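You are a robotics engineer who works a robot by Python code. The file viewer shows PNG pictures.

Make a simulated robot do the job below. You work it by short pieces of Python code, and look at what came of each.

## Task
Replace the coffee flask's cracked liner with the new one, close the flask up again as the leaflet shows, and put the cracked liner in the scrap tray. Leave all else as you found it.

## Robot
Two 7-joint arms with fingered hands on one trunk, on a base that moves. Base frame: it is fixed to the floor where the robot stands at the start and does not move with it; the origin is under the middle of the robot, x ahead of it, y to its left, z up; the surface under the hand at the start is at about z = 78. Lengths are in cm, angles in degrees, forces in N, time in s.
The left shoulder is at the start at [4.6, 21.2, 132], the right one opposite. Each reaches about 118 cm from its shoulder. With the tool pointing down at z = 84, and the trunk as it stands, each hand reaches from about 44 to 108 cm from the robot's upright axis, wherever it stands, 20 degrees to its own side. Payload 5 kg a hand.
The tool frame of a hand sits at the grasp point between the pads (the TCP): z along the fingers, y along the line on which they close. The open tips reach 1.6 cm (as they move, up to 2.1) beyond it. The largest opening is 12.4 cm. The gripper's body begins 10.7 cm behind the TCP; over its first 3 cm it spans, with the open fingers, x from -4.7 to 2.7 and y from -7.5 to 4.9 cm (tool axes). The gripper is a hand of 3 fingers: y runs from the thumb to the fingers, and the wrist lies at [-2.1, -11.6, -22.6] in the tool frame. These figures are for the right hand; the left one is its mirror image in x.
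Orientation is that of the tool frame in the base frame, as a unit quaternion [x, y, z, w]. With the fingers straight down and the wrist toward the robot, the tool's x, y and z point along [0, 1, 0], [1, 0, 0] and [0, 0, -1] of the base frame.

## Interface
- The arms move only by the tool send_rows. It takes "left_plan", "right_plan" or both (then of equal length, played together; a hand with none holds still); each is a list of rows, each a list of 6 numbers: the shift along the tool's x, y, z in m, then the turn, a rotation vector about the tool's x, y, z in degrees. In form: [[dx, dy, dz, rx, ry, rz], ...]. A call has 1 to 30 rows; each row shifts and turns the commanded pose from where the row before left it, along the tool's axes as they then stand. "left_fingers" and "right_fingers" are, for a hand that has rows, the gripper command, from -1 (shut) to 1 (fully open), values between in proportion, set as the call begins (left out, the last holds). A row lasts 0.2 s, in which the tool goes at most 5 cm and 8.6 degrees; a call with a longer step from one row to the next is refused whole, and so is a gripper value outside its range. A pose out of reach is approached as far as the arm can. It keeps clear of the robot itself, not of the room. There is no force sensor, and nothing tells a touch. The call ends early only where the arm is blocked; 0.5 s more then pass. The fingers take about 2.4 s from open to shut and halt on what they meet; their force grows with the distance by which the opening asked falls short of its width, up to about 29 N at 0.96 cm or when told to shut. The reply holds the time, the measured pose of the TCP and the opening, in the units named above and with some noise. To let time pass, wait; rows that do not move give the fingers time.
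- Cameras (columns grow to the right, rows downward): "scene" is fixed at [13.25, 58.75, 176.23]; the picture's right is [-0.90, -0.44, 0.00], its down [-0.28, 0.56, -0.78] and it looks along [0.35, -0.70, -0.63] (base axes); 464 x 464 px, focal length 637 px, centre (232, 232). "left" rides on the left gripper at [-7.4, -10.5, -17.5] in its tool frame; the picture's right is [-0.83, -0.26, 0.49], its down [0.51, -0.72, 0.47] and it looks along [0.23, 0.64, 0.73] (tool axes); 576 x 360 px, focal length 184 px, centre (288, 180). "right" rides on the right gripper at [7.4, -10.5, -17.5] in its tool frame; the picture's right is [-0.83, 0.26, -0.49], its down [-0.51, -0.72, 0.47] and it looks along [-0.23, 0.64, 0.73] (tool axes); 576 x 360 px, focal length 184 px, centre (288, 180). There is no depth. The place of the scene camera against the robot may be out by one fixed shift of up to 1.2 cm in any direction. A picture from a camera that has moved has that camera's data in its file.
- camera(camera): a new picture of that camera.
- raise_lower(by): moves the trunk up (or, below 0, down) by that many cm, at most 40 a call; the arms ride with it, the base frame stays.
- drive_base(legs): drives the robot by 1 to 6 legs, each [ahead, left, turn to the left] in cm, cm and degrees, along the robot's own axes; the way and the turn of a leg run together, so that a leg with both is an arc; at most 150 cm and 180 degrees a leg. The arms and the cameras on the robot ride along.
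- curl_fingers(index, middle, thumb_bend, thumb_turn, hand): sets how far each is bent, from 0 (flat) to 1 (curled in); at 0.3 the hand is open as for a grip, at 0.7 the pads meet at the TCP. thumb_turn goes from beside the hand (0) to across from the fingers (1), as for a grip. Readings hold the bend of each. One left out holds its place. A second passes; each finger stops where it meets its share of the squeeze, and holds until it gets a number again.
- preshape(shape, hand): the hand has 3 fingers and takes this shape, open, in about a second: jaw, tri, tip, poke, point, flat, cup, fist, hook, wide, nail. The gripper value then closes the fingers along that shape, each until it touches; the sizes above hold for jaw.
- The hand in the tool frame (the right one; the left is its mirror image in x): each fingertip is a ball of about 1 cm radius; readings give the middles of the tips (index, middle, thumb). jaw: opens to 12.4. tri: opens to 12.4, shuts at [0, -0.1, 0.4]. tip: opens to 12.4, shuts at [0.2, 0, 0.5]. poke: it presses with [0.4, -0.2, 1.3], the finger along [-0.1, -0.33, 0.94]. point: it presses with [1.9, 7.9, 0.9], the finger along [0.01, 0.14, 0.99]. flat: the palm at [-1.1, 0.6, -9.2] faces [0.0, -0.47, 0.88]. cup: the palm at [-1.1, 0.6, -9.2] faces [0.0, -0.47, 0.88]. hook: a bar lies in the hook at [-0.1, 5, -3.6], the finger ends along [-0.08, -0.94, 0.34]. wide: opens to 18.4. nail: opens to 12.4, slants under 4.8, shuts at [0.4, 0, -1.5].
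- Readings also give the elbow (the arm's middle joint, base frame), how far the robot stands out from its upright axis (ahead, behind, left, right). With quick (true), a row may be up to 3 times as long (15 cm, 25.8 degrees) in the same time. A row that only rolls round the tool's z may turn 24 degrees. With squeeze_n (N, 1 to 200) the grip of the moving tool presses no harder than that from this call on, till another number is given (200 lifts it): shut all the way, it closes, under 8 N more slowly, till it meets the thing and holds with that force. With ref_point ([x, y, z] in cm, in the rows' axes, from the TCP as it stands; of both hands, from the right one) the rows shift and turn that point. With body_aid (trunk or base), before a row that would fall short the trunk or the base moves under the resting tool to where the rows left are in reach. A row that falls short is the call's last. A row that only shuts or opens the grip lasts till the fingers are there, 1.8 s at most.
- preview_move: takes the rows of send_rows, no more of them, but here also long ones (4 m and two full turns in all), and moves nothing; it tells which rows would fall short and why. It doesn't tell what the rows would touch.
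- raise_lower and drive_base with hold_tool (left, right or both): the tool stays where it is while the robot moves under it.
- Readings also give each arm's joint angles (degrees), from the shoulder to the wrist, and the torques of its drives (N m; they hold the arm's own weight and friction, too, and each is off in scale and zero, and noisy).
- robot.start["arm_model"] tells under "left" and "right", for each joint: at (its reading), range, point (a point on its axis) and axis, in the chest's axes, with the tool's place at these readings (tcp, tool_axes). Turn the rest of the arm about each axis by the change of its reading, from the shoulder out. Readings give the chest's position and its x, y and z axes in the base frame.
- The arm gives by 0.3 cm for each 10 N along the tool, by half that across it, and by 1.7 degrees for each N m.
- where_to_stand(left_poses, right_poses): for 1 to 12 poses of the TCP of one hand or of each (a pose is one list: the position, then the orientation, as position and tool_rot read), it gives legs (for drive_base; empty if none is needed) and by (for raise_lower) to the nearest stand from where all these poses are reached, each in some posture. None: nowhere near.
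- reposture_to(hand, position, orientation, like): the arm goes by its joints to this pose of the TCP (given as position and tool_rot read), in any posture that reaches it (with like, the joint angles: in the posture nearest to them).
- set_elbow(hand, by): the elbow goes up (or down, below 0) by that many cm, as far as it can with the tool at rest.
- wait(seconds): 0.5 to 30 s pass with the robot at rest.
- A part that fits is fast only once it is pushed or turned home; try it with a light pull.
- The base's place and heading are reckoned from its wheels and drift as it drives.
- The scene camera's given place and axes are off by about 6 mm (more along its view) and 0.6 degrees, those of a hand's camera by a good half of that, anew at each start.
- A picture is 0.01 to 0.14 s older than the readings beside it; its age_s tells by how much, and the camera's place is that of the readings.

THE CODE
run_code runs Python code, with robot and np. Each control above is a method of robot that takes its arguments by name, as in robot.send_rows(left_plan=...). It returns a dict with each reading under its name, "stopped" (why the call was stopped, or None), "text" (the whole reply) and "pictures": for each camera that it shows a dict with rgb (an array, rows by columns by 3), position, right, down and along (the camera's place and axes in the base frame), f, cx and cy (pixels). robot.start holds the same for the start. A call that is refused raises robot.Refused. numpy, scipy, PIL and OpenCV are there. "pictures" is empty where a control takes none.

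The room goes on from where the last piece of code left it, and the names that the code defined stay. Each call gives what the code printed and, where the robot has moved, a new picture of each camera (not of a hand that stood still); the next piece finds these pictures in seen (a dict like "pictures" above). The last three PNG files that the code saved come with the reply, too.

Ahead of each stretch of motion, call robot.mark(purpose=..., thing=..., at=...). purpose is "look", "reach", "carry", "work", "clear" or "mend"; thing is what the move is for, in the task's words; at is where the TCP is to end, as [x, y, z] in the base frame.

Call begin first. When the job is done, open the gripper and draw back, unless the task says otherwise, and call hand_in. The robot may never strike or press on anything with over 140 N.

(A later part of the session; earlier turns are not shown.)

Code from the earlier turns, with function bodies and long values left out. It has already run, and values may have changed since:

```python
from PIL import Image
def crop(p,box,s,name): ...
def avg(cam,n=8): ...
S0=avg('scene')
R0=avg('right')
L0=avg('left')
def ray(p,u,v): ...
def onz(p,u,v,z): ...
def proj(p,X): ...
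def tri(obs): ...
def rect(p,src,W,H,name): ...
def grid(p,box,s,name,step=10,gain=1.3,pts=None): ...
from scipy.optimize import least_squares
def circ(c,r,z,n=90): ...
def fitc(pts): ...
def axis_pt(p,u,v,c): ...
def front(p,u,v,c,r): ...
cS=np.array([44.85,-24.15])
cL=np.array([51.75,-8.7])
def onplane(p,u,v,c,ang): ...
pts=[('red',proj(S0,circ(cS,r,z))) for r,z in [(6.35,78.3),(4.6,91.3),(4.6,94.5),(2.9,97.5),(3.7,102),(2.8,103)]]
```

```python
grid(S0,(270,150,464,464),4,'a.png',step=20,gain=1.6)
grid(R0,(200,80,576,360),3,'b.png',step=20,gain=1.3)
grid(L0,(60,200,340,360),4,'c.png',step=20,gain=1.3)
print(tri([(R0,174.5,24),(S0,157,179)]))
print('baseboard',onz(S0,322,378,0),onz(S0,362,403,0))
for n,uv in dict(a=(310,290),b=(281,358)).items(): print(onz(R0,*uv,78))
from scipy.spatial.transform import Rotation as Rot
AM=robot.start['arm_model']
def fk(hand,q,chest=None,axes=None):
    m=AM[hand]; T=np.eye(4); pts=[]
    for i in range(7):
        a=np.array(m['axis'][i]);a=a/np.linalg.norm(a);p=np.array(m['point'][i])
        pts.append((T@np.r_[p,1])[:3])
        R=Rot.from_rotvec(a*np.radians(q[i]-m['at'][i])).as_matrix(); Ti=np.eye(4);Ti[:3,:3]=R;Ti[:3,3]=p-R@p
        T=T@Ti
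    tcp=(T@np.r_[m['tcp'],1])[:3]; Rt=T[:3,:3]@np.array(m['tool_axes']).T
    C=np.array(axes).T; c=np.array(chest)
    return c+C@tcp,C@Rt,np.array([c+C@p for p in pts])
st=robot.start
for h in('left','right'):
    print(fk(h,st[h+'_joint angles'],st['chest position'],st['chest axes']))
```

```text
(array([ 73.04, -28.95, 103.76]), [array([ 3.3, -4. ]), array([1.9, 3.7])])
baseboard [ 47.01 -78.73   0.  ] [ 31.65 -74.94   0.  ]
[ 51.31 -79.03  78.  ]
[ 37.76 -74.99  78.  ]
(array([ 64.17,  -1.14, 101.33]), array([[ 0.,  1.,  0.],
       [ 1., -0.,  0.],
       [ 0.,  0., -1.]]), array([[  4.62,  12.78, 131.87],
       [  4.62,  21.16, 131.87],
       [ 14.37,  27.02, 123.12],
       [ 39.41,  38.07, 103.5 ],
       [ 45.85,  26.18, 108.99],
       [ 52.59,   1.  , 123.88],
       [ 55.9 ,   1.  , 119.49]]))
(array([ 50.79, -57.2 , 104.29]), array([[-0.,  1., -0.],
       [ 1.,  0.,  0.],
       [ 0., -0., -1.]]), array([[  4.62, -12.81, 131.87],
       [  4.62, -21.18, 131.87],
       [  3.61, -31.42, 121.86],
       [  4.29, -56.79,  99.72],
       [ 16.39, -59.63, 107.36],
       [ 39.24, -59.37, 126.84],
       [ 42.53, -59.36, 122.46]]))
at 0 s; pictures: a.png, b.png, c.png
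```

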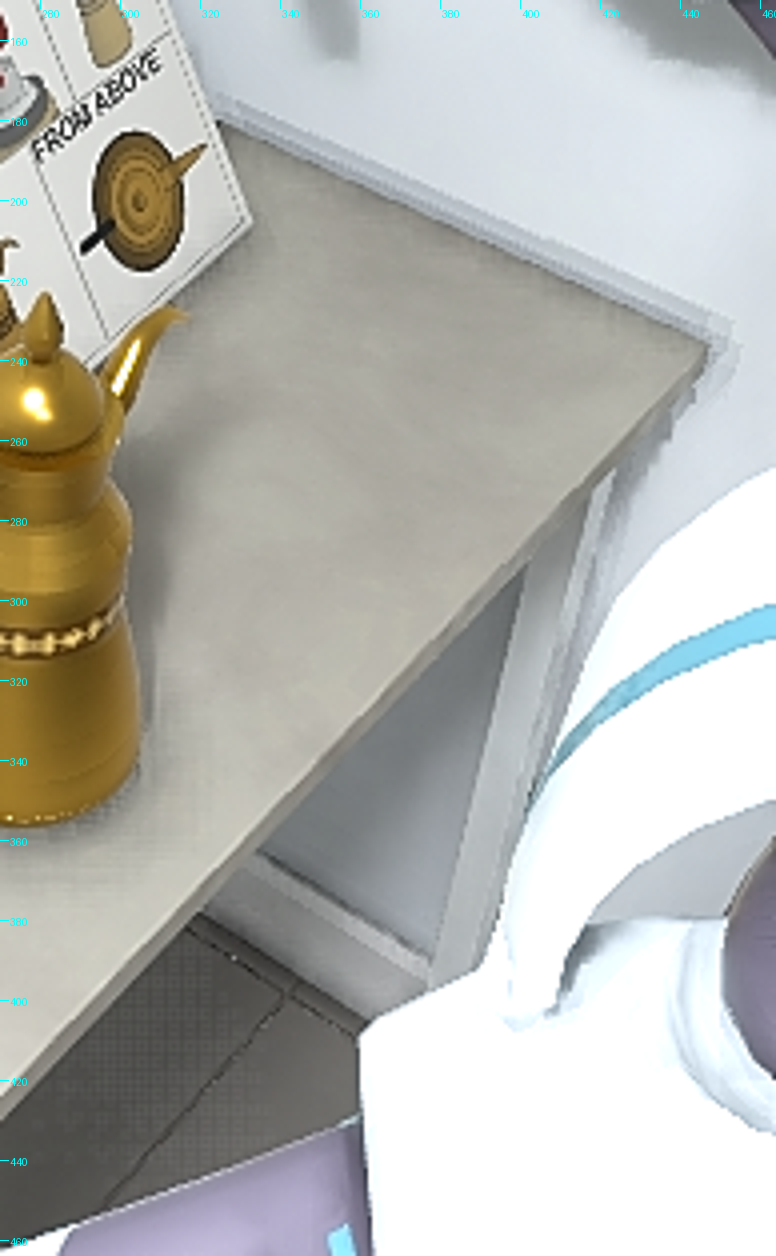

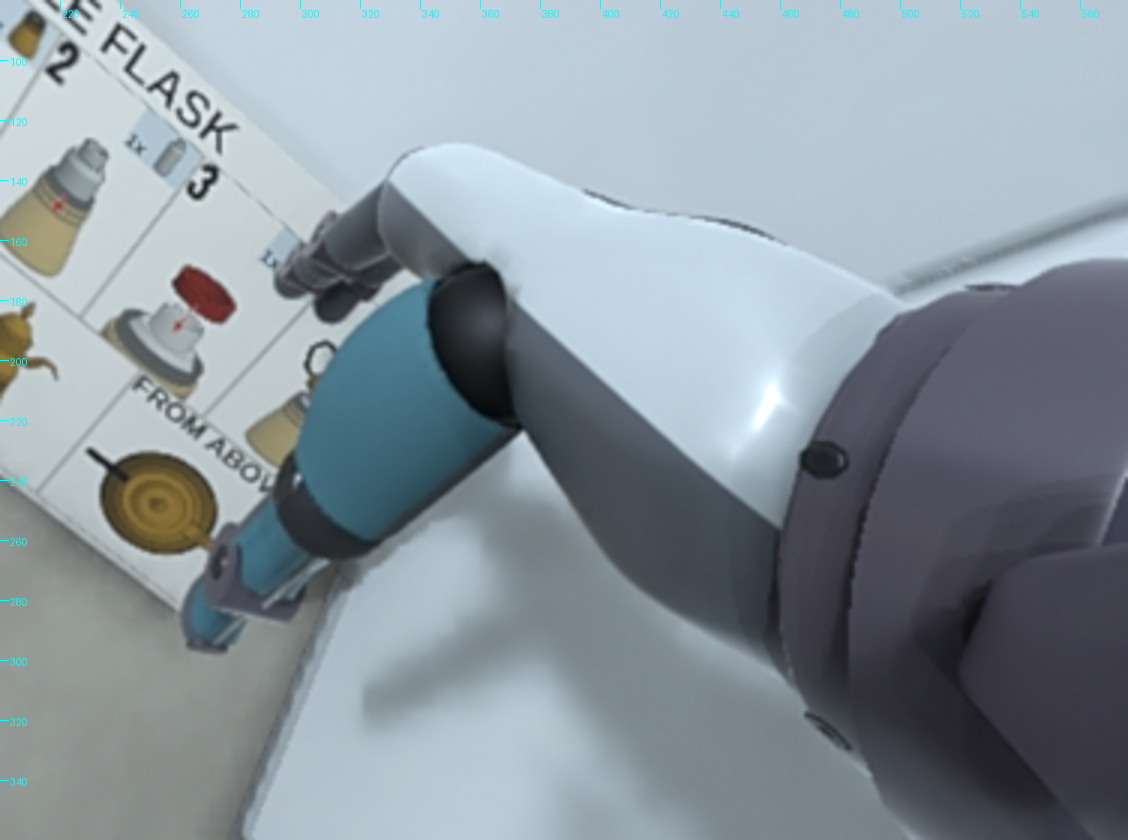

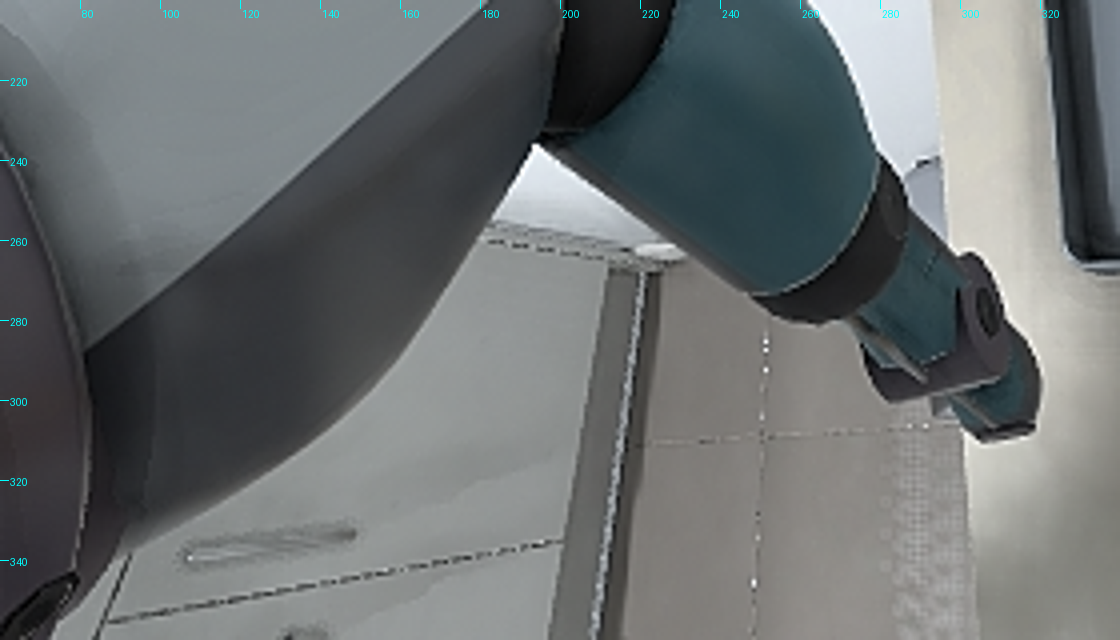

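```python
def Rdown(psi,tilt=0):
    a=np.radians(psi); y=np.array([np.cos(a),np.sin(a),0]); z=np.array([0,0,-1.]); x=np.cross(y,z)
    R=np.stack([x,y,z],1); return R@Rot.from_euler('x',tilt,degrees=True).as_matrix()
def RsideL(az,pitch):
    a=np.radians(az);p=np.radians(pitch)
    z=np.array([np.cos(a)*np.cos(p),np.sin(a)*np.cos(p),-np.sin(p)]); y=np.array([-np.sin(a),np.cos(a),0]); x=np.cross(y,z)
    return np.stack([x,y,z],1)
def pose(p,R): return [float(v) for v in p]+[float(v) for v in Rot.from_matrix(R).as_quat()]
F=np.array([43.8,-22.6]); NL=np.array([50.7,-7.4])
print(RsideL(-40,12))
rp=[pose([*F,110],Rdown(-28)),pose([*F,94],Rdown(-28)),pose([*F,98],Rdown(60)),pose([70,-8,94],Rdown(0)),pose([*NL,110],Rdown(0)),pose([38,-42,80],Rdown(-28)),pose([36,-54,87],Rdown(-28))]
lp=[pose([*F,84],RsideL(-40,12)),pose([F[0]-9,F[1]+8,87],RsideL(-40,12))]
print(robot.where_to_stand(left_poses=lp,right_poses=rp)['text'])
print(robot.where_to_stand(left_poses=lp)['text'])
print(robot.where_to_stand(right_poses=rp)['text'])
r=robot.preview_move(right_plan=[[0.2,0,-0.08,0,0,0]]);print(r)
```

```text
[[-0.16  0.64  0.75]
 [ 0.13  0.77 -0.63]
 [-0.98  0.   -0.21]]
legs: [[-7.5, 0.0, 0.0]]
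by: 0.0
legs: []
by: 0.0
legs: [[-7.5, 0.0, 0.0]]
by: 0.0
{'stopped': None, 'text': 'every row is in reach\nright fingertips at the last pose, as now bent (base frame): [[57.9, -36.4, 112.1], [58.0, -38.9, 112.0], [43.6, -37.3, 112.3]]', 'every row is in reach': '', 'right fingertips at the last pose, as now bent (base frame)': [[57.9, -36.4, 112.1], [58.0, -38.9, 112.0], [43.6, -37.3, 112.3]], 'pictures': {}}
at 0 s; pictures: scene
```

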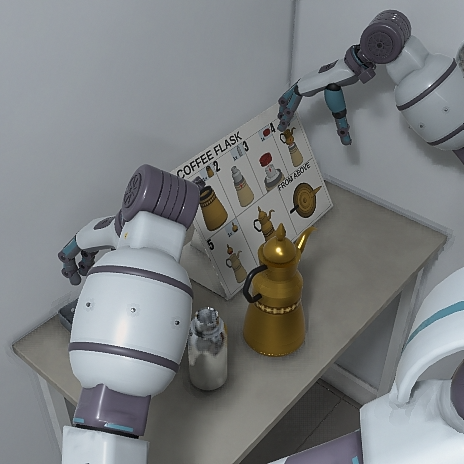

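```python
U=np.array([np.cos(np.radians(-14.7)),np.sin(np.radians(-14.7)),0]);V=np.array([-U[1],U[0],0])
def chest_at(x,y,h):
    Rz=Rot.from_euler('z',h,degrees=True).as_matrix()
    return np.array([x,y,0])+Rz@np.array([2.53,-0.05,132.51]),(Rz@np.array(st['chest axes']).T).T
def ik(hand,p,R,q0,ch,ax,w=0.02):
    rg=np.array(AM[hand]['range'])
    def f(q):
        t,Rt,_=fk(hand,q,ch,ax)
        return np.r_[t-p,np.degrees(Rot.from_matrix(Rt@R.T).as_rotvec())*0.5,w*(q-q0)*0.1]
    s=least_squares(f,np.clip(q0,rg[:,0]+1,rg[:,1]-1),bounds=(rg[:,0],rg[:,1]),max_nfev=40)
    return s.x,np.linalg.norm(s.fun[:6]),fk(hand,s.x,ch,ax)[2]
for stand in [(-12,4,0),(-19,6,0),(-16,10,-14.7)]:
    ch,ax=chest_at(*stand); print('stand',stand)
    q=np.array(st['right_joint angles'])
    for P_ in rp:
        q,e,pts=ik('right',np.array(P_[:3]),Rot.from_quat(P_[3:]).as_matrix(),q,ch,ax)
        print('  R',np.round(P_[:3]),np.round(q),round(e,2),'elbow',pts[3],'v',round(pts[3]@V,1))
    q=np.array(st['left_joint angles'])
    for P_ in lp[::-1]:
        q,e,pts=ik('left',np.array(P_[:3]),Rot.from_quat(P_[3:]).as_matrix(),q,ch,ax)
        print('  L',np.round(P_[:3]),np.round(q),round(e,2),'elbow',pts[3],'wrist',pts[5])
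```

```text
stand (-12, 4, 0)
  R [ 44. -23. 110.] [  64.   55.  -38.  137.   42. -115.   79.] 0.0 elbow [ 15.34 -55.17 113.53] v -49.5
  R [ 44. -23.  94.] [ 50.  57. -47. 134.  25. -99.  83.] 0.0 elbow [  9.3  -56.04 109.29] v -51.9
  R [ 44. -23.  98.] [ 47.  67. -32. 121.  83. -64. -20.] 0.0 elbow [  4.91 -60.34 114.95] v -57.1
  R [70. -8. 94.] [ 64.  27. -42.  94.  26. -82.  40.] 0.0 elbow [ 25.54 -36.59 103.06] v -28.9
  R [ 51.  -7. 110.] [  65.   33.  -37.  127.   34. -111.   51.] 0.0 elbow [ 24.37 -41.2  105.29] v -33.7
  R [ 38. -42.  80.] [ 31.  81. -50. 124.  18. -60.  93.] 0.0 elbow [ -3.22 -64.11 122.68] v -62.8
  R [ 36. -54.  87.] [ 32.  99. -52. 121.  27. -42.  93.] 0.0 elbow [ -6.62 -64.88 137.29] v -64.4
  L [ 35. -15.  87.] [ 23.  14. -71. 113. -68. -73. 158.] 0.0 elbow [-3.15 33.   84.76] wrist [10.12 -9.   89.59]
  L [ 44. -23.  84.] [ 30.   3. -69.  95. -65. -69. 162.] 0.0 elbow [ 3.06 24.27 85.1 ] wrist [ 19.12 -17.    86.59]
stand (-19, 6, 0)
  R [ 44. -23. 110.] [  60.   47.  -29.  127.   33. -115.   65.] 0.0 elbow [ 10.36 -48.76 108.32] v -44.5
  R [ 44. -23.  94.] [ 46.  48. -34. 124.  22. -99.  69.] 0.0 elbow [  3.26 -49.66 103.63] v -47.2
  R [ 44. -23.  98.] [ 47.  54. -23. 110.  80. -76. -28.] 0.0 elbow [  2.17 -53.13 107.7 ] v -50.8
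  R [70. -8. 94.] [ 66.  20. -35.  81.  23. -79.  29.] 0.0 elbow [ 20.98 -29.61 103.05] v -23.3
  R [ 51.  -7. 110.] [  63.   27.  -30.  117.   29. -108.   39.] 0.0 elbow [ 18.22 -35.29 103.18] v -29.5
  R [ 38. -42.  80.] [ 11.  54.  -7. 115.  21. -70.  57.] 0.0 elbow [-14.82 -53.69 103.2 ] v -55.7
  R [ 36. -54.  87.] [ -1.  60.  14. 112.  35. -66.  46.] 0.0 elbow [-19.02 -57.12 108.93] v -60.1
  L [ 35. -15.  87.] [ 20.   6. -60. 107. -68. -62. 154.] 0.01 elbow [-11.24  29.43  84.07] wrist [10.12 -9.   89.59]
  L [ 44. -23.  84.] [ 29.  -4. -59.  87. -68. -59. 160.] 0.0 elbow [-3.84 20.88 85.53] wrist [ 19.12 -17.    86.59]
stand (-16, 10, -14.7)
  R [ 44. -23. 110.] [  63.   32.  -32.  123.   27. -115.   53.] 0.0 elbow [  7.51 -42.29 104.35] v -39.0
  R [ 44. -23.  94.] [ 50.  35. -38. 120.  18. -98.  56.] 0.0 elbow [ -0.73 -42.19  98.69] v -41.0
  R [ 44. -23.  98.] [ 56.  38. -29. 104.  76. -86. -34.] 0.01 elbow [  0.87 -45.68 103.22] v -44.0
  R [70. -8. 94.] [ 68.   7. -39.  76.  21. -77.  22.] 0.0 elbow [ 18.9  -24.98 103.1 ] v -19.4
  R [ 51.  -7. 110.] [  65.   15.  -34.  114.   27. -107.   32.] 0.0 elbow [ 15.14 -30.73 101.91] v -25.9
  R [ 38. -42.  80.] [ 25.  36. -11. 109.  18. -74.  34.] 0.0 elbow [-16.57 -40.57  93.59] v -43.4
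  R [ 36. -54.  87.] [ 26.  45.  -2. 106.  32. -74.  26.] 0.0 elbow [-18.01 -46.38  98.79] v -49.4
  L [ 35. -15.  87.] [ 20.   9. -58. 109. -71. -74. 158.] 0.03 elbow [-2.52 33.14 84.21] wrist [10.13 -8.99 89.58]
  L [ 44. -23.  84.] [ 29.   1. -55.  91. -68. -69. 162.] 0.0 elbow [ 3.62 24.49 85.2 ] wrist [ 19.12 -17.    86.59]
at 0 s; pictures: none, as the robot has not moved
```

```python
def show(r):
    global cur
    cur=r
    print('t',r.get('time'),'stopped',r.get('stopped'))
    for h in('left','right'):
        if h+'_position' in r:
            print(h,r[h+'_position'],r[h+'_tool_rot'],'w',r[h+'_width'],'q',r[h+'_joint angles'],'elbow',r[h+'_elbow'],'v',round(np.array(r[h+'_elbow'])@V,1),'\n   tq',r[h+'_joint torques'],'tips',r[h+'_fingertips'])
    print(r.get('robot x, y, heading'),r.get('stands out'),r.get('chest position'))
robot.mark(purpose='reach',thing='coffee flask',at=[41.5,-4.6,101.3])
r=robot.drive_base(legs=[[-20,13,-15]]); show(r)
```

```text
t 2.4 stopped None
left [43.59, -2.2, 101.38] [0.793, 0.61, 0.0, 0.0] w 12.36 q [66.7, 24.1, -53.4, 119.5, 24.0, -105.1, 60.3] elbow [29.37, 41.95, 103.48] v 48.0 
   tq [47.26, 0.83, 8.37, 1.55, -0.8, 0.37, -0.23] tips [[-0.9, 7.07, 0.42], [1.54, 7.12, 0.53], [0.09, -7.22, 0.28]]
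right [16.23, -53.08, 104.46] [0.792, 0.61, -0.001, 0.0] w 12.37 q [12.9, 45.5, 36.3, 120.8, 55.7, -93.5, 0.5] elbow [-28.73, -40.62, 100.0] v -46.6 
   tq [13.83, 33.46, 13.78, 9.83, 0.15, 1.11, 0.22] tips [[0.97, 7.13, 0.32], [-1.6, 7.23, 0.5], [-0.06, -7.19, 0.16]]
[-18.09, 15.29, -14.9] [73.8, 26.0, 46.9, 67.1] [-15.57, 14.6, 132.57]
at 2 s; pictures: scene, right, left
```

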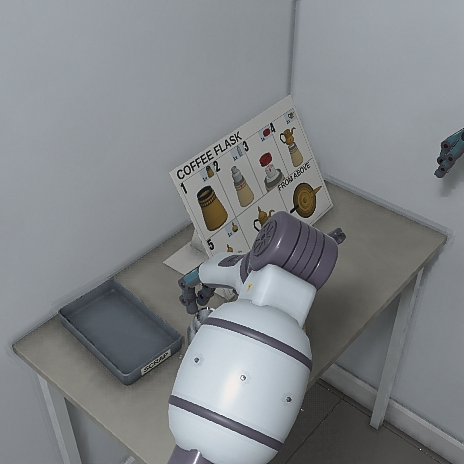

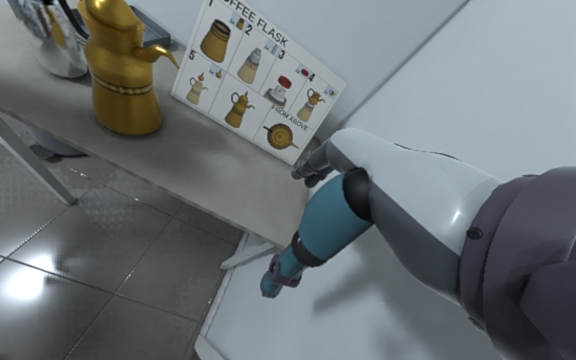

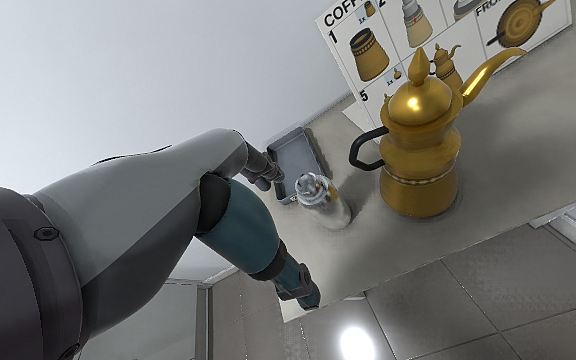

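```python
S1=avg('scene',12);R1=avg('right',12);L1=avg('left',8)
grid(S1,(255,100,320,180),14,'a.png',gain=1.4)
grid(R1,(270,60,350,135),14,'b.png',gain=1.4)
grid(L1,(280,30,540,240),5,'c.png',gain=1.2)
```

```text
at 2 s; pictures: a.png, b.png, c.png
```

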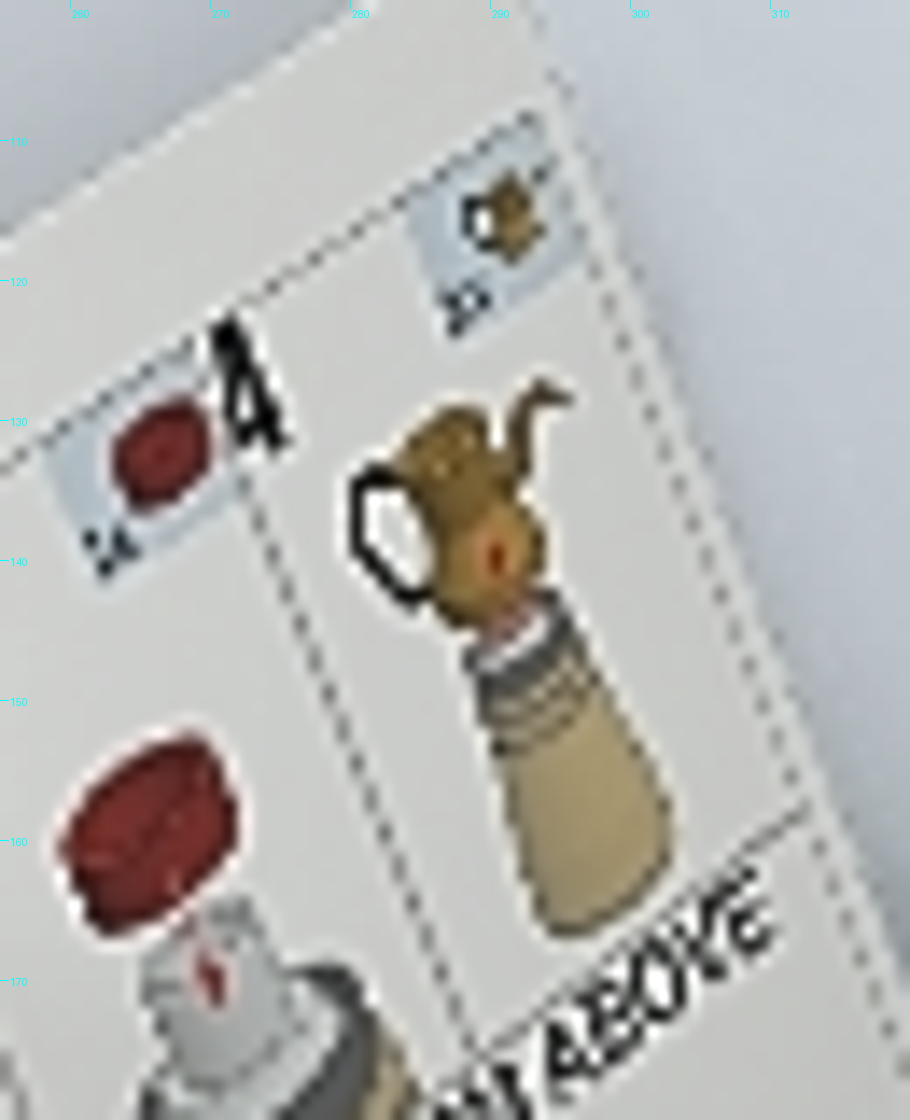

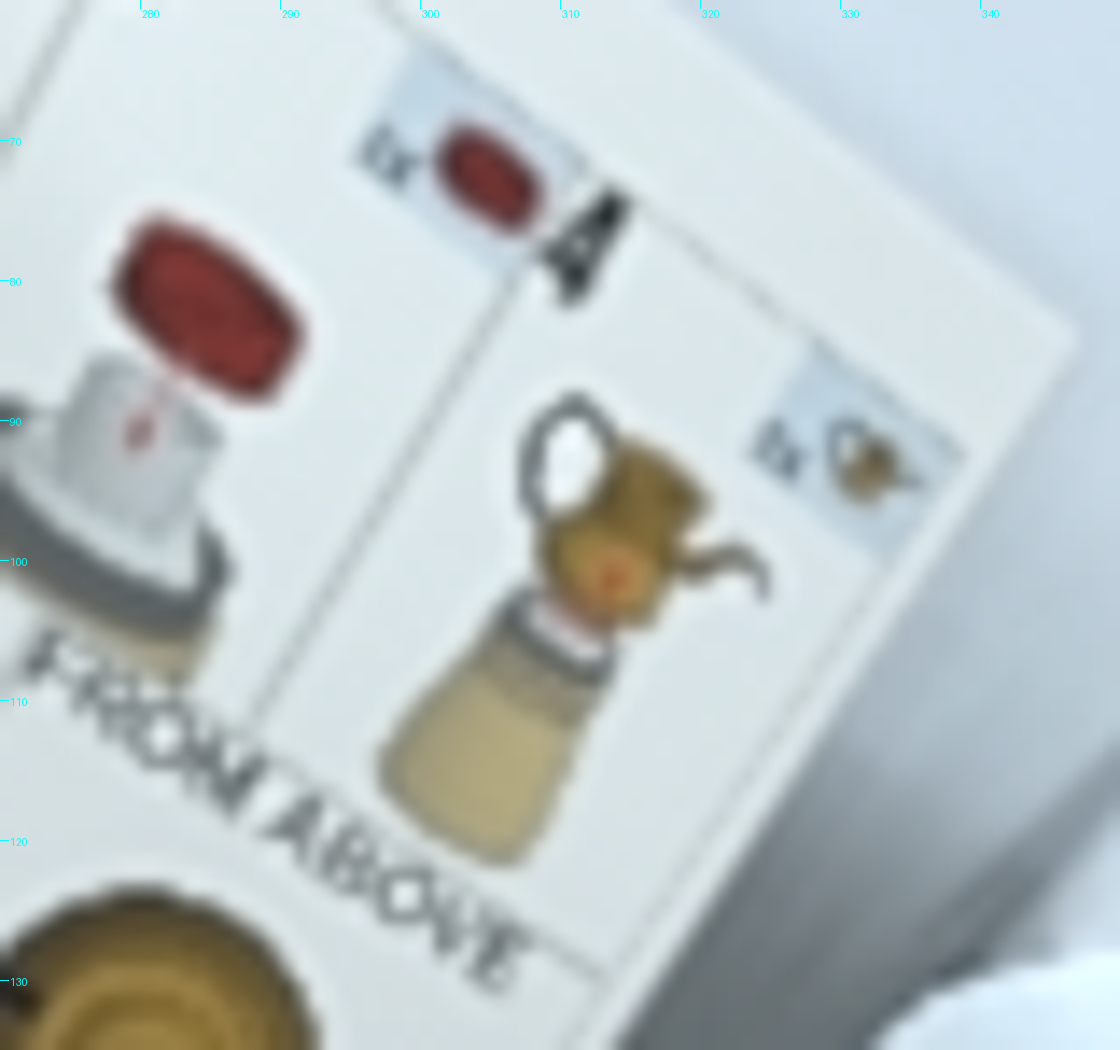

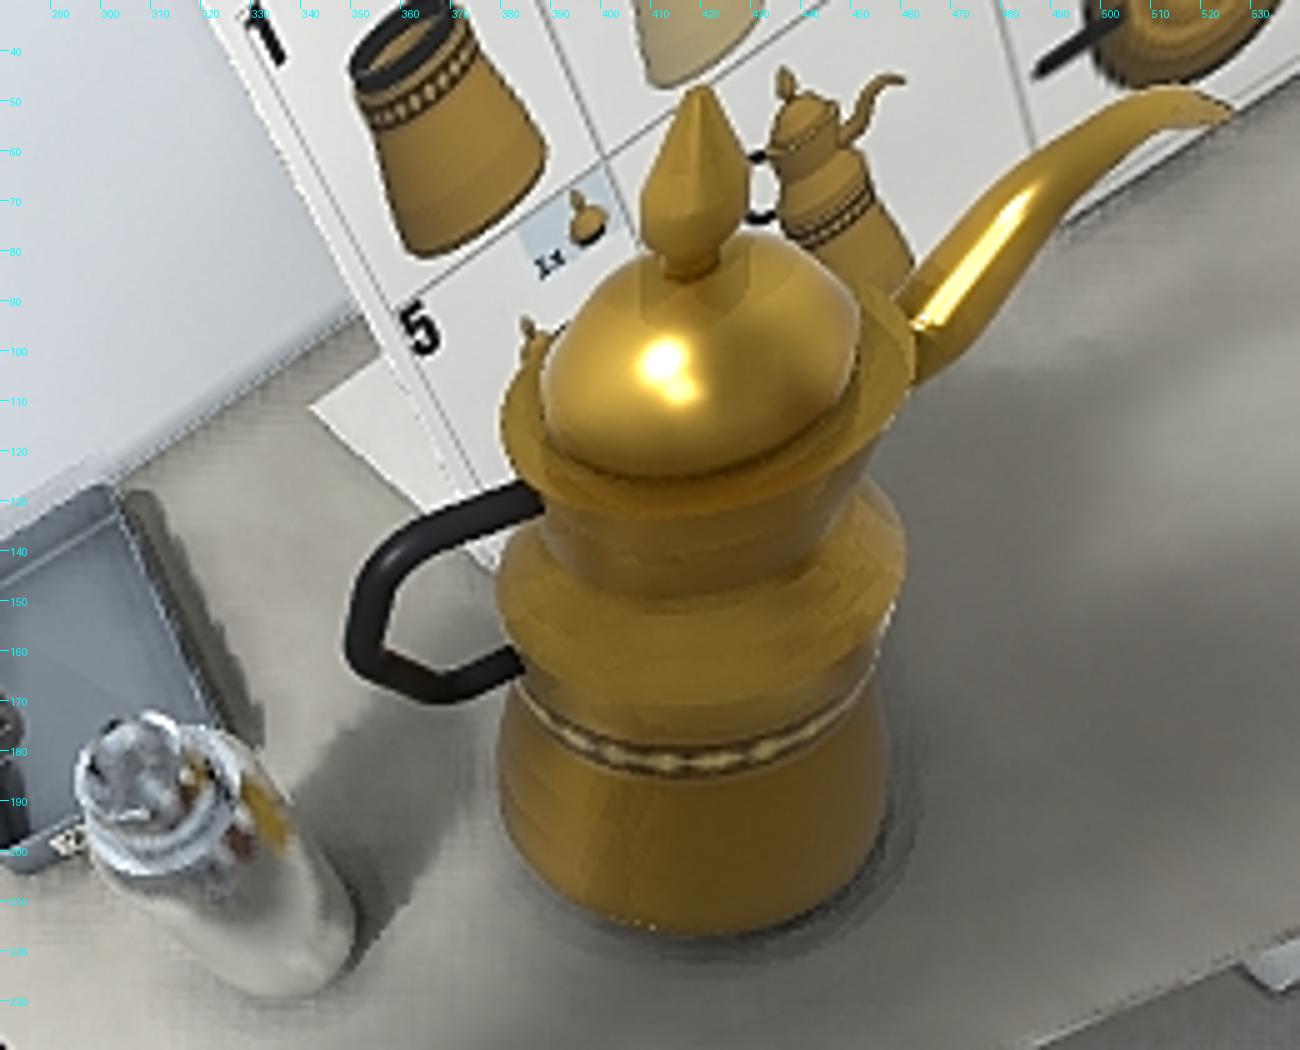

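```python
def c2p(box,s,pts): return [(box[0]+u/s,box[1]+v/s) for u,v in pts]
B=(280,30)
bL=c2p(B,5,[(503,810),(530,860),(590,908),(650,930),(710,935),(780,915),(840,875),(882,810)])
for z in(78.2,78.6,79): print(z,fitc([onz(L1,u,v,z) for u,v in bL])[0])
rim=c2p(B,5,[(502,420),(515,468),(560,503),(650,521),(740,510),(830,470),(890,420),(914,355),(890,295),(530,350)])
for z in(99,99.5,100,100.5): print('rim',z,fitc([onz(L1,u,v,z) for u,v in rim]))
band=c2p(B,5,[(525,700),(570,735),(630,757),(690,763),(750,754),(810,730),(862,688)])
for z in(88.5,89,89.5): print('band',z,fitc([onz(L1,u,v,z) for u,v in band])[0])
lb=c2p(B,5,[(356,920),(348,960),(315,990),(270,998),(225,982)])
print('liner base',fitc([onz(L1,u,v,78.4) for u,v in lb])[0])
lt=c2p(B,5,[(76,775),(92,738),(150,713),(190,735),(196,770),(170,808),(125,823),(88,805)])
for z in(94,94.5,95):print('liner top',fitc([onz(L1,u,v,z) for u,v in lt])[0])
grid(R1,(0,0,220,150),6,'a.png',gain=1.4)
print(L1['position'],R1['position'])
```

```text
78.2 [ 44.03 -22.47   6.27]
78.6 [ 43.91 -22.32   6.21]
79 [ 43.79 -22.16   6.15]
rim 99 (array([ 44.29, -22.91,   4.12]), array([-0.09, -0.05, -0.01,  0.05,  0.07, -0.01, -0.01, -0.07,  0.02,  0.1 ]))
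rim 99.5 (array([ 43.97, -22.51,   4.02]), array([-0.08, -0.05, -0.01,  0.04,  0.07, -0.01, -0.01, -0.06,  0.02,  0.1 ]))
rim 100 (array([ 43.64, -22.1 ,   3.91]), array([-0.08, -0.05, -0.01,  0.04,  0.07, -0.01, -0.01, -0.06,  0.02,  0.09]))
rim 100.5 (array([ 43.32, -21.69,   3.81]), array([-0.08, -0.05, -0.01,  0.04,  0.06, -0.01, -0.01, -0.06,  0.02,  0.09]))
band 88.5 [ 44.44 -23.06   5.1 ]
band 89 [ 44.23 -22.79   5.01]
band 89.5 [ 44.01 -22.52   4.93]
liner base [50.79 -6.84  3.64]
liner top [50.96 -6.83  2.2 ]
liner top [50.57 -6.83  2.16]
liner top [50.18 -6.82  2.12]
[ 31.41  -6.67 118.89] [  7.97 -43.18 121.8 ]
at 2 s; pictures: a.png
```

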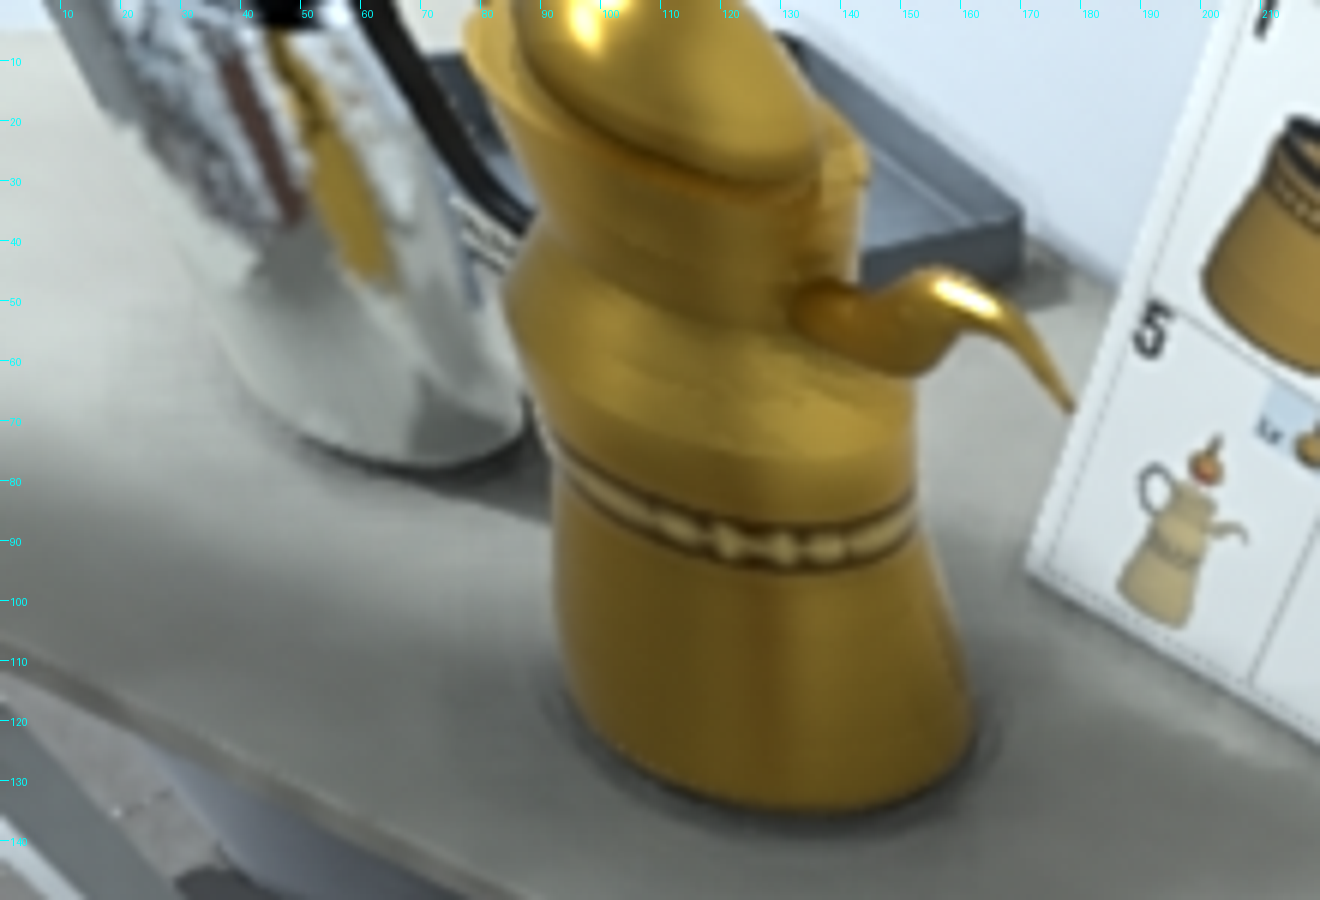

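```python
bR=c2p((0,0),6,[(600,730),(660,778),(740,806),(820,815),(890,804),(950,768),(974,720)])
for z in(78.2,78.6,79): print(z,fitc([onz(R1,u,v,z) for u,v in bR])[0])
lbR=c2p((0,0),6,[(250,395),(300,438),(370,463),(440,467),(495,450),(522,420)])
print('liner',fitc([onz(R1,u,v,78.4) for u,v in lbR])[0])
print('spout',tri([(L1,280+1232/5,30+115/5),(R1,1075/6,410/6)]))
F=np.array([44.0,-22.45])
for n,uv in dict(tip=(701,88),kL=(641,205),kR=(749,195),nL=(664,262),nR=(718,258),dL=(541,400),dR=(859,335)).items():
    print(n,np.round(axis_pt(L1,*c2p(B,5,[uv])[0],F),2))
for a in (60,63,66,70):
    print(a,[onplane(L1,u,v,F,np.radians(a)) for u,v in c2p(B,5,[(535,497),(400,545),(366,645),(440,690),(520,660),(1232,115),(1160,100),(930,335)])])
```

```text
78.2 [ 43.91 -22.74   6.03]
78.6 [ 43.58 -22.93   5.98]
79 [ 43.25 -23.12   5.92]
liner [50.42 -7.24  3.41]
spout (array([ 40.52, -33.23,  98.58]), [array([-0.1, -0.5]), array([-0.2,  0.3])])
tip [106.52   0.14]
kL [104.53   0.78]
kR [104.15   0.97]
nL [103.05   0.39]
nR [102.85   0.53]
dL [100.22   2.93]
dR [100.53   3.03]
60 [array([ 3.43, 97.66]), array([ 6.92, 97.78]), array([ 8.76, 93.88]), array([ 7.13, 90.08]), array([ 4.54, 90.36]), array([ -9.03, 100.8 ]), array([ -7.71, 101.86]), array([-4.94, 98.06])]
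63 [array([ 3.47, 97.87]), array([ 6.94, 98.19]), array([ 8.74, 94.49]), array([ 7.14, 90.66]), array([ 4.59, 90.73]), array([ -9.48, 100.32]), array([ -8.06, 101.48]), array([-5.12, 97.76])]
66 [array([ 3.52, 98.08]), array([ 6.98, 98.6 ]), array([ 8.74, 95.1 ]), array([ 7.17, 91.23]), array([ 4.64, 91.1 ]), array([-10.  ,  99.79]), array([ -8.46, 101.06]), array([-5.34, 97.44])]
70 [array([ 3.61, 98.37]), array([ 7.06, 99.16]), array([ 8.79, 95.91]), array([ 7.25, 92.01]), array([ 4.74, 91.61]), array([-10.84,  98.99]), array([ -9.12, 100.42]), array([-5.67, 96.97])]
at 2 s; pictures: none, as the robot has not moved
```

```python
from scipy.spatial.transform import Slerp
from scipy.interpolate import PchipInterpolator
F=np.array([43.95,-22.5]); NL=np.array([50.6,-6.95])
def meas(h,r=None):
    r=r or cur; return np.array(r[h+'_position'],float),Rot.from_quat(r[h+'_tool_rot']).as_matrix()
CMD={'left':(meas('left')[0],Rdown(-14.9)),'right':(meas('right')[0],Rdown(-14.9))}
def path(h,wps,n=None,vmax=4.0,wmax=7.5,start=None,ease=0.6):
    """wps: list of (pos,R or None). Smooth curve through them; returns list of poses"""
    p0,R0_=start or CMD[h]; Ps=[np.array(p0,float)];Rs=[R0_]
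    for p,R in wps: Ps.append(np.array(p,float)); Rs.append(Rs[-1] if R is None else R)
    seg=[max(np.linalg.norm(Ps[i+1]-Ps[i])/vmax,np.degrees(Rot.from_matrix(Rs[i].T@Rs[i+1]).magnitude())/wmax,1e-3) for i in range(len(Ps)-1)]
    s=np.r_[0,np.cumsum(seg)]
    fp=PchipInterpolator(s,np.array(Ps)); fr=Slerp(s,Rot.from_matrix(np.array(Rs)))
    N=n or max(1,int(np.ceil(s[-1])))
    while True:
        t=np.linspace(0,1,N+1); k=min(0.3,2.5/N)
        tt=np.linspace(0,1,401); w=np.minimum(1,(1-ease)+ease*np.minimum(tt,1-tt)/k); c=np.r_[0,np.cumsum((w[1:]+w[:-1])/2)]; c/=c[-1]
        ss=np.clip(np.interp(t,tt,c)*s[-1],0,s[-1]); PP=fp(ss);RR=fr(ss)
        if n or (np.linalg.norm(np.diff(PP,axis=0),axis=1).max()<=min(4.9,vmax*1.15) and np.degrees((RR[:-1].inv()*RR[1:]).magnitude()).max()<=min(8.5,wmax*1.12)): break
        N+=1
    return [(PP[i],RR[i].as_matrix()) for i in range(1,N+1)]
def rows(h,poses,start=None):
    p,R=start or CMD[h]; out=[]
    for q,Q in poses:
        out.append([float(v) for v in np.r_[R.T@(q-p)/100,Rot.from_matrix(R.T@Q).as_rotvec(degrees=True)]]); p,R=q,Q
    return out
def go(left=None,right=None,lf=None,rf=None,quiet=False,**kw):
    a={}
    if left is not None and right is not None:
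        n=max(len(left),len(right)); left=left+[left[-1]]*(n-len(left)); right=right+[right[-1]]*(n-len(right))
    if left is not None: a['left_plan']=rows('left',left)
    if right is not None: a['right_plan']=rows('right',right)
    if lf is not None: a['left_fingers']=float(lf)
    if rf is not None: a['right_fingers']=float(rf)
    r=robot.send_rows(**a,**kw)
    global cur; cur=r
    for h,pl in(('left',left),('right',right)):
        if pl is not None:
            CMD[h]=pl[-1]; p,R=meas(h,r)
            print(h,'at',p,'err',p-CMD[h][0],'rot err',Rot.from_matrix(R@CMD[h][1].T).as_rotvec(degrees=True),'w',r[h+'_width'],'t',r['time'])
            if not quiet: print('   q',r[h+'_joint angles'],'elbow',r[h+'_elbow'],'v',round(np.array(r[h+'_elbow'])@V,1),'\n   tq',r[h+'_joint torques'],'tips',r[h+'_fingertips'])
    if r['stopped']: print('STOPPED',r['stopped']); print(r['text'])
    return r
def hold(h,n=1): return [CMD[h]]*n
def handpts(h,half):
    s=1 if h=='right' else -1
    P=[(0.9,half+1,0.4,1.1),(-1.6,half+1,0.5,1.1),(0,-half-1,0.2,1.1),(1.5,half*0.7+3.3,-3,1.5),(-2,half*0.7+3.3,-3,1.5),(1.5,5,-7,1.8),(-2,5,-7,1.8),(0,-half*0.6-2.5,-4.5,1.7),(0,-5,-9,2.4),(-1,-1,-11,4),(-1.5,-6,-16,4.5),(-2.1,-11.6,-22.6,6),(7.4,-10.5,-17.5,2.5)]
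    P=np.array(P);P[:,0]*=s;return P
def obstacles():
    O={}
    O['flask']=np.array([[*F,z,r] for z,r in[(80,6.4),(84,5.7),(88,4.9),(92,4.9),(96,3.5),(99,4),(102,2.2),(105.5,1)]])
    e=np.array([np.cos(np.radians(72)),np.sin(np.radians(72))])
    O['handle']=np.array([[*(F+e*a),z,0.7] for a,z in[(5,99),(7,99.3),(8.8,96),(7.3,92.2),(5,92)]])
    O['spout']=np.array([[*(F-e*a),z,0.9] for a,z in[(5.7,97),(7.5,99),(9.2,100.3),(11.2,98.6)]])
    O['liner']=np.array([[*NL,z,r] for z,r in[(80,3.6),(83,3.6),(86,3.6),(89,3.6),(93,2.3)]])
    return O
def clear(h,poses,half):
    H=handpts(h,half);res={}
    for k,O in obstacles().items():
        res[k]=round(min((np.linalg.norm((p+H[:,:3]@R.T)[:,None]-O[None,:,:3],axis=2)-H[:,3:4]-O[None,:,3]).min() for p,R in poses),1)
    res['table']=round(min(((p+H[:,:3]@R.T)[:,2]-H[:,3]).min() for p,R in poses)-78,1)
    return res
RL=RsideL(-38,12); GL=np.r_[F,84.0]+0.2*RL[:,2]
preL=GL-9*RL[:,2]
mid=Slerp([0,1],Rot.from_matrix([CMD['left'][1],RL]))
pl=path('left',[([35,-6,99],mid(0.45).as_matrix()),([32.5,-13,89.5],mid(0.92).as_matrix()),(preL,RL)])
RG=Rdown(-18)
KN=np.r_[F,0]+0.35*RG[:,0]-0.15*RG[:,1]
pr=path('right',[([30,-38,110],None),(KN+[0,0,110.5],RG)],n=len(pl))
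print(len(pl),clear('left',pl,7.5),clear('right',pr,6))
print(clear('left',path('left',[(GL,RL)],start=(preL,RL)),7.5))
pv=robot.preview_move(left_plan=rows('left',pl+[(GL,RL)]),right_plan=rows('right',pr+[(KN+[0,0,104.3],RG)])); print(pv['text'])
```

```text
14 {'flask': np.float64(5.2), 'handle': np.float64(6.2), 'spout': np.float64(13.6), 'liner': np.float64(4.0), 'table': np.float64(4.5)} {'flask': np.float64(5.3), 'handle': np.float64(11.8), 'spout': np.float64(8.0), 'liner': np.float64(20.3), 'table': np.float64(25.5)}
{'flask': np.float64(0.8), 'handle': np.float64(4.2), 'spout': np.float64(11.1), 'liner': np.float64(2.8), 'table': np.float64(2.6)}
every row is in reach
left fingertips at the last pose, as now bent (base frame): [[48.8, -17.4, 84.8], [48.5, -17.1, 82.3], [39.7, -28.4, 83.9]]
right fingertips at the last pose, as now bent (base frame): [[50.9, -23.4, 103.9], [50.2, -25.8, 103.8], [37.0, -19.9, 104.1]]
at 2 s; pictures: scene
```

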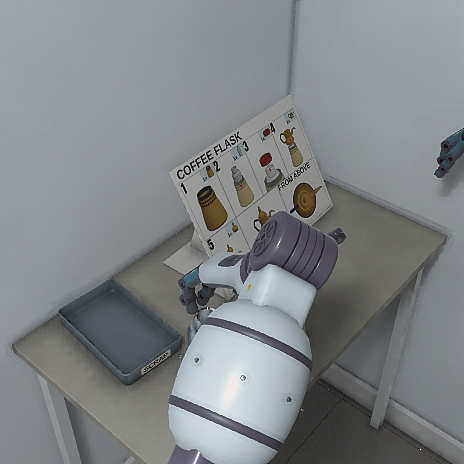

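```python
robot.mark(purpose='reach',thing='coffee flask body (left) and stopper (right)',at=[float(v) for v in KN+[0,0,110.5]])
r=robot.preshape(shape='wide',hand='left'); print(r['left_width'],r['left_fingertips'])
r=go(left=pl,right=pr,lf=0.62,rf=-0.2)
```

```text
18.12 [[-0.91, 10.05, -1.84], [1.61, 9.92, -1.59], [-0.1, -10.22, -1.82]]
left at [ 37.26 -17.21  85.74] err [ 0.09 -0.01 -0.09] rot err [ 0.13 -0.12  0.16] w 14.97 t 6.9
   q [32.6, 3.4, -64.4, 94.9, -65.1, -81.7, 163.4] elbow [3.95, 30.98, 85.63] v 31.0 
   tq [27.91, -10.26, 0.88, 6.98, -1.51, 0.02, -0.6] tips [[-0.84, 8.34, -0.42], [1.56, 8.57, -0.3], [-0.04, -8.48, -0.49]]
right at [ 43.77 -22.   110.53] err [-0.15  0.12  0.03] rot err [0.09 0.07 0.43] w 4.94 t 6.9
   q [61.2, 32.8, -24.9, 118.6, 32.1, -107.2, 38.3] elbow [3.68, -38.13, 103.95] v -35.9 
   tq [35.29, 10.94, 14.51, 9.3, -0.71, 1.02, 0.24] tips [[0.84, 3.32, 0.44], [-1.5, 3.38, 0.43], [0.02, -3.59, 0.4]]
at 7 s; pictures: scene, right, left
```

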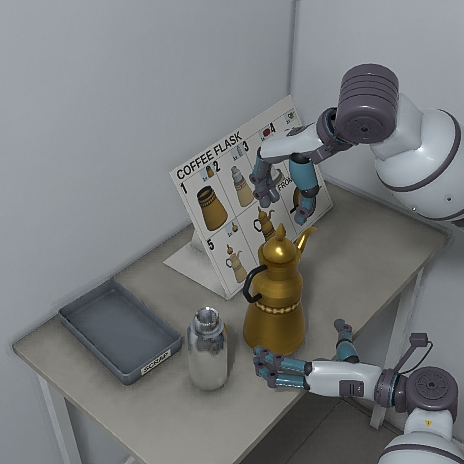

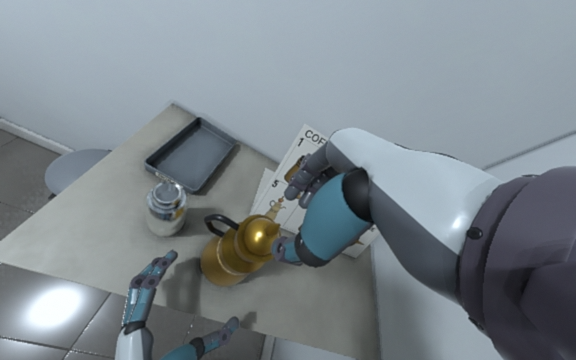

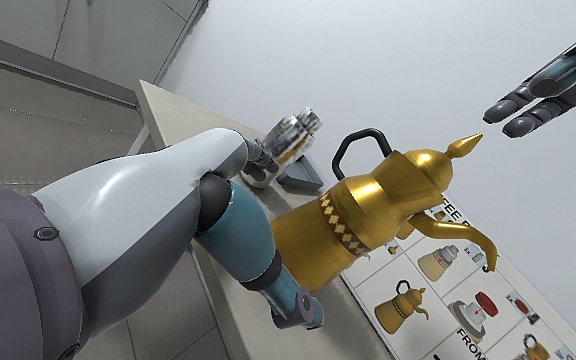

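```python
L2=avg('left',4);R2=avg('right',6);S2=avg('scene',4)
prof=[(6.3,78.3),(4.75,89.2),(4.8,92.8),(2.95,95.5),(4.0,99.6),(3.0,100.3),(0.88,104.35),(0.1,106.55)]
grid(L2,(260,80,540,320),4.5,'a.png',gain=1.2,pts=[('red',proj(L2,circ(F,r,z,60))) for r,z in prof])
grid(R2,(130,160,330,300),6,'b.png',gain=1.3,pts=[('red',proj(R2,circ(F,r,z,40))) for r,z in prof]+[('red',proj(R2,circ(NL,r,z,40))) for r,z in[(3.55,78.3),(2.1,94.5)]])
```

```text
at 7 s; pictures: a.png, b.png
```

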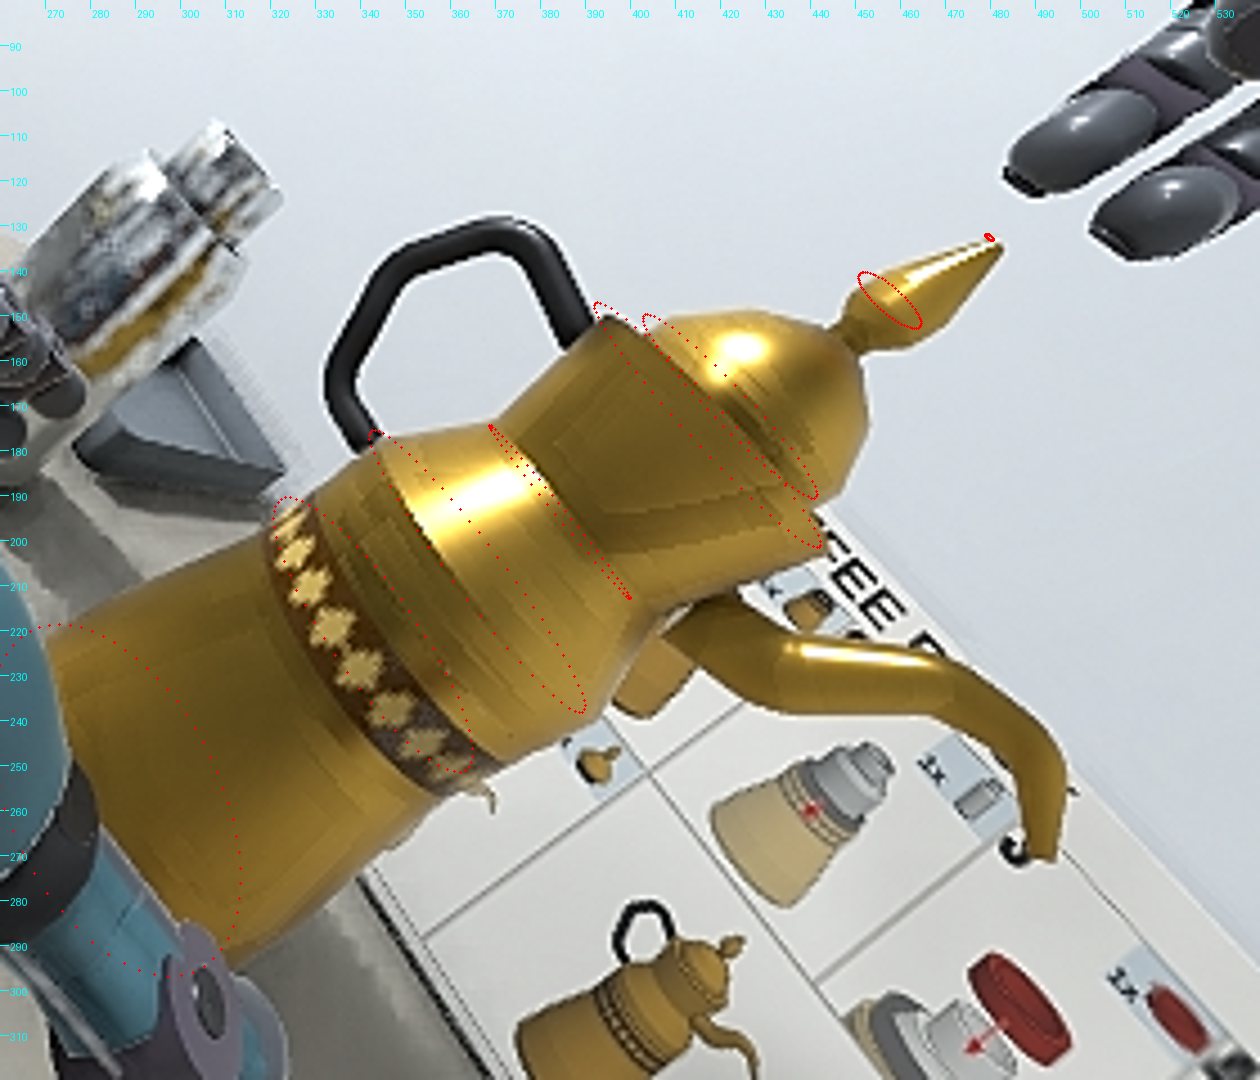

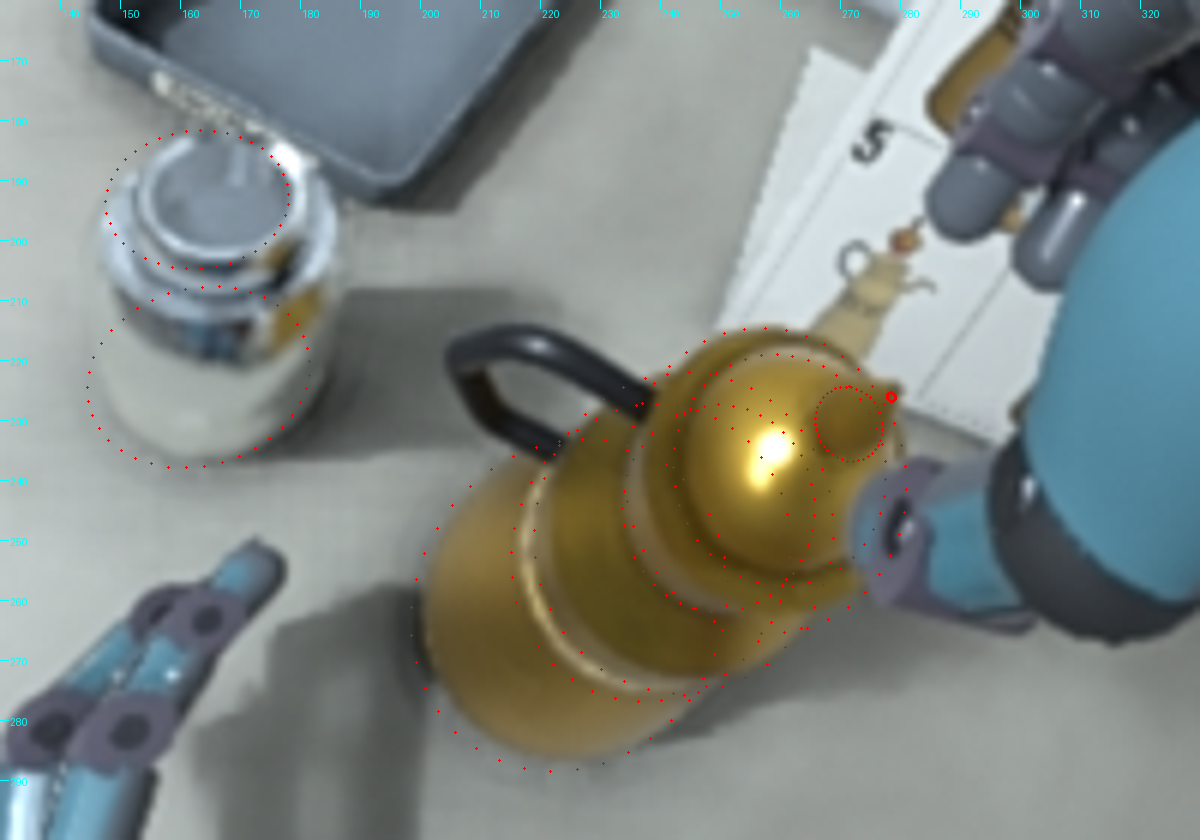

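```python
F=np.array([43.9,-22.75]); GL=np.r_[F,84.0]+0.15*RL[:,2]
robot.mark(purpose='reach',thing='coffee flask body',at=[float(v) for v in GL])
r=go(left=path('left',[(GL,RL)],vmax=2.2))
r=go(left=hold('left'),lf=-1,squeeze_n=25)
print(r['left_bend'])
```

```text
left at [ 43.84 -22.94  83.87] err [-0.18 -0.1  -0.1 ] rot err [ 0.08 -0.27  0.15] w 14.97 t 8.4
   q [41.2, -1.9, -65.1, 80.3, -60.6, -79.2, 169.1] elbow [9.55, 24.81, 88.34] v 26.4 
   tq [36.33, -11.59, 1.71, 6.96, -1.7, 0.06, -0.55] tips [[-0.84, 8.34, -0.42], [1.56, 8.57, -0.3], [-0.04, -8.48, -0.49]]
left at [ 43.94 -22.88  84.  ] err [-0.08 -0.04  0.03] rot err [-0.13 -0.11  0.08] w 11.04 t 11.0
   q [41.1, -1.7, -65.1, 80.6, -60.4, -79.1, 168.9] elbow [9.54, 25.06, 88.32] v 26.7 
   tq [35.26, -12.99, 1.03, 6.43, -1.53, 0.32, -0.71] tips [[-0.86, 6.84, 0.48], [1.49, 7.13, 0.39], [-0.14, -6.0, 0.38]]
[0.33, 0.31, 0.4, 0.98]
at 11 s; pictures: scene, left
```

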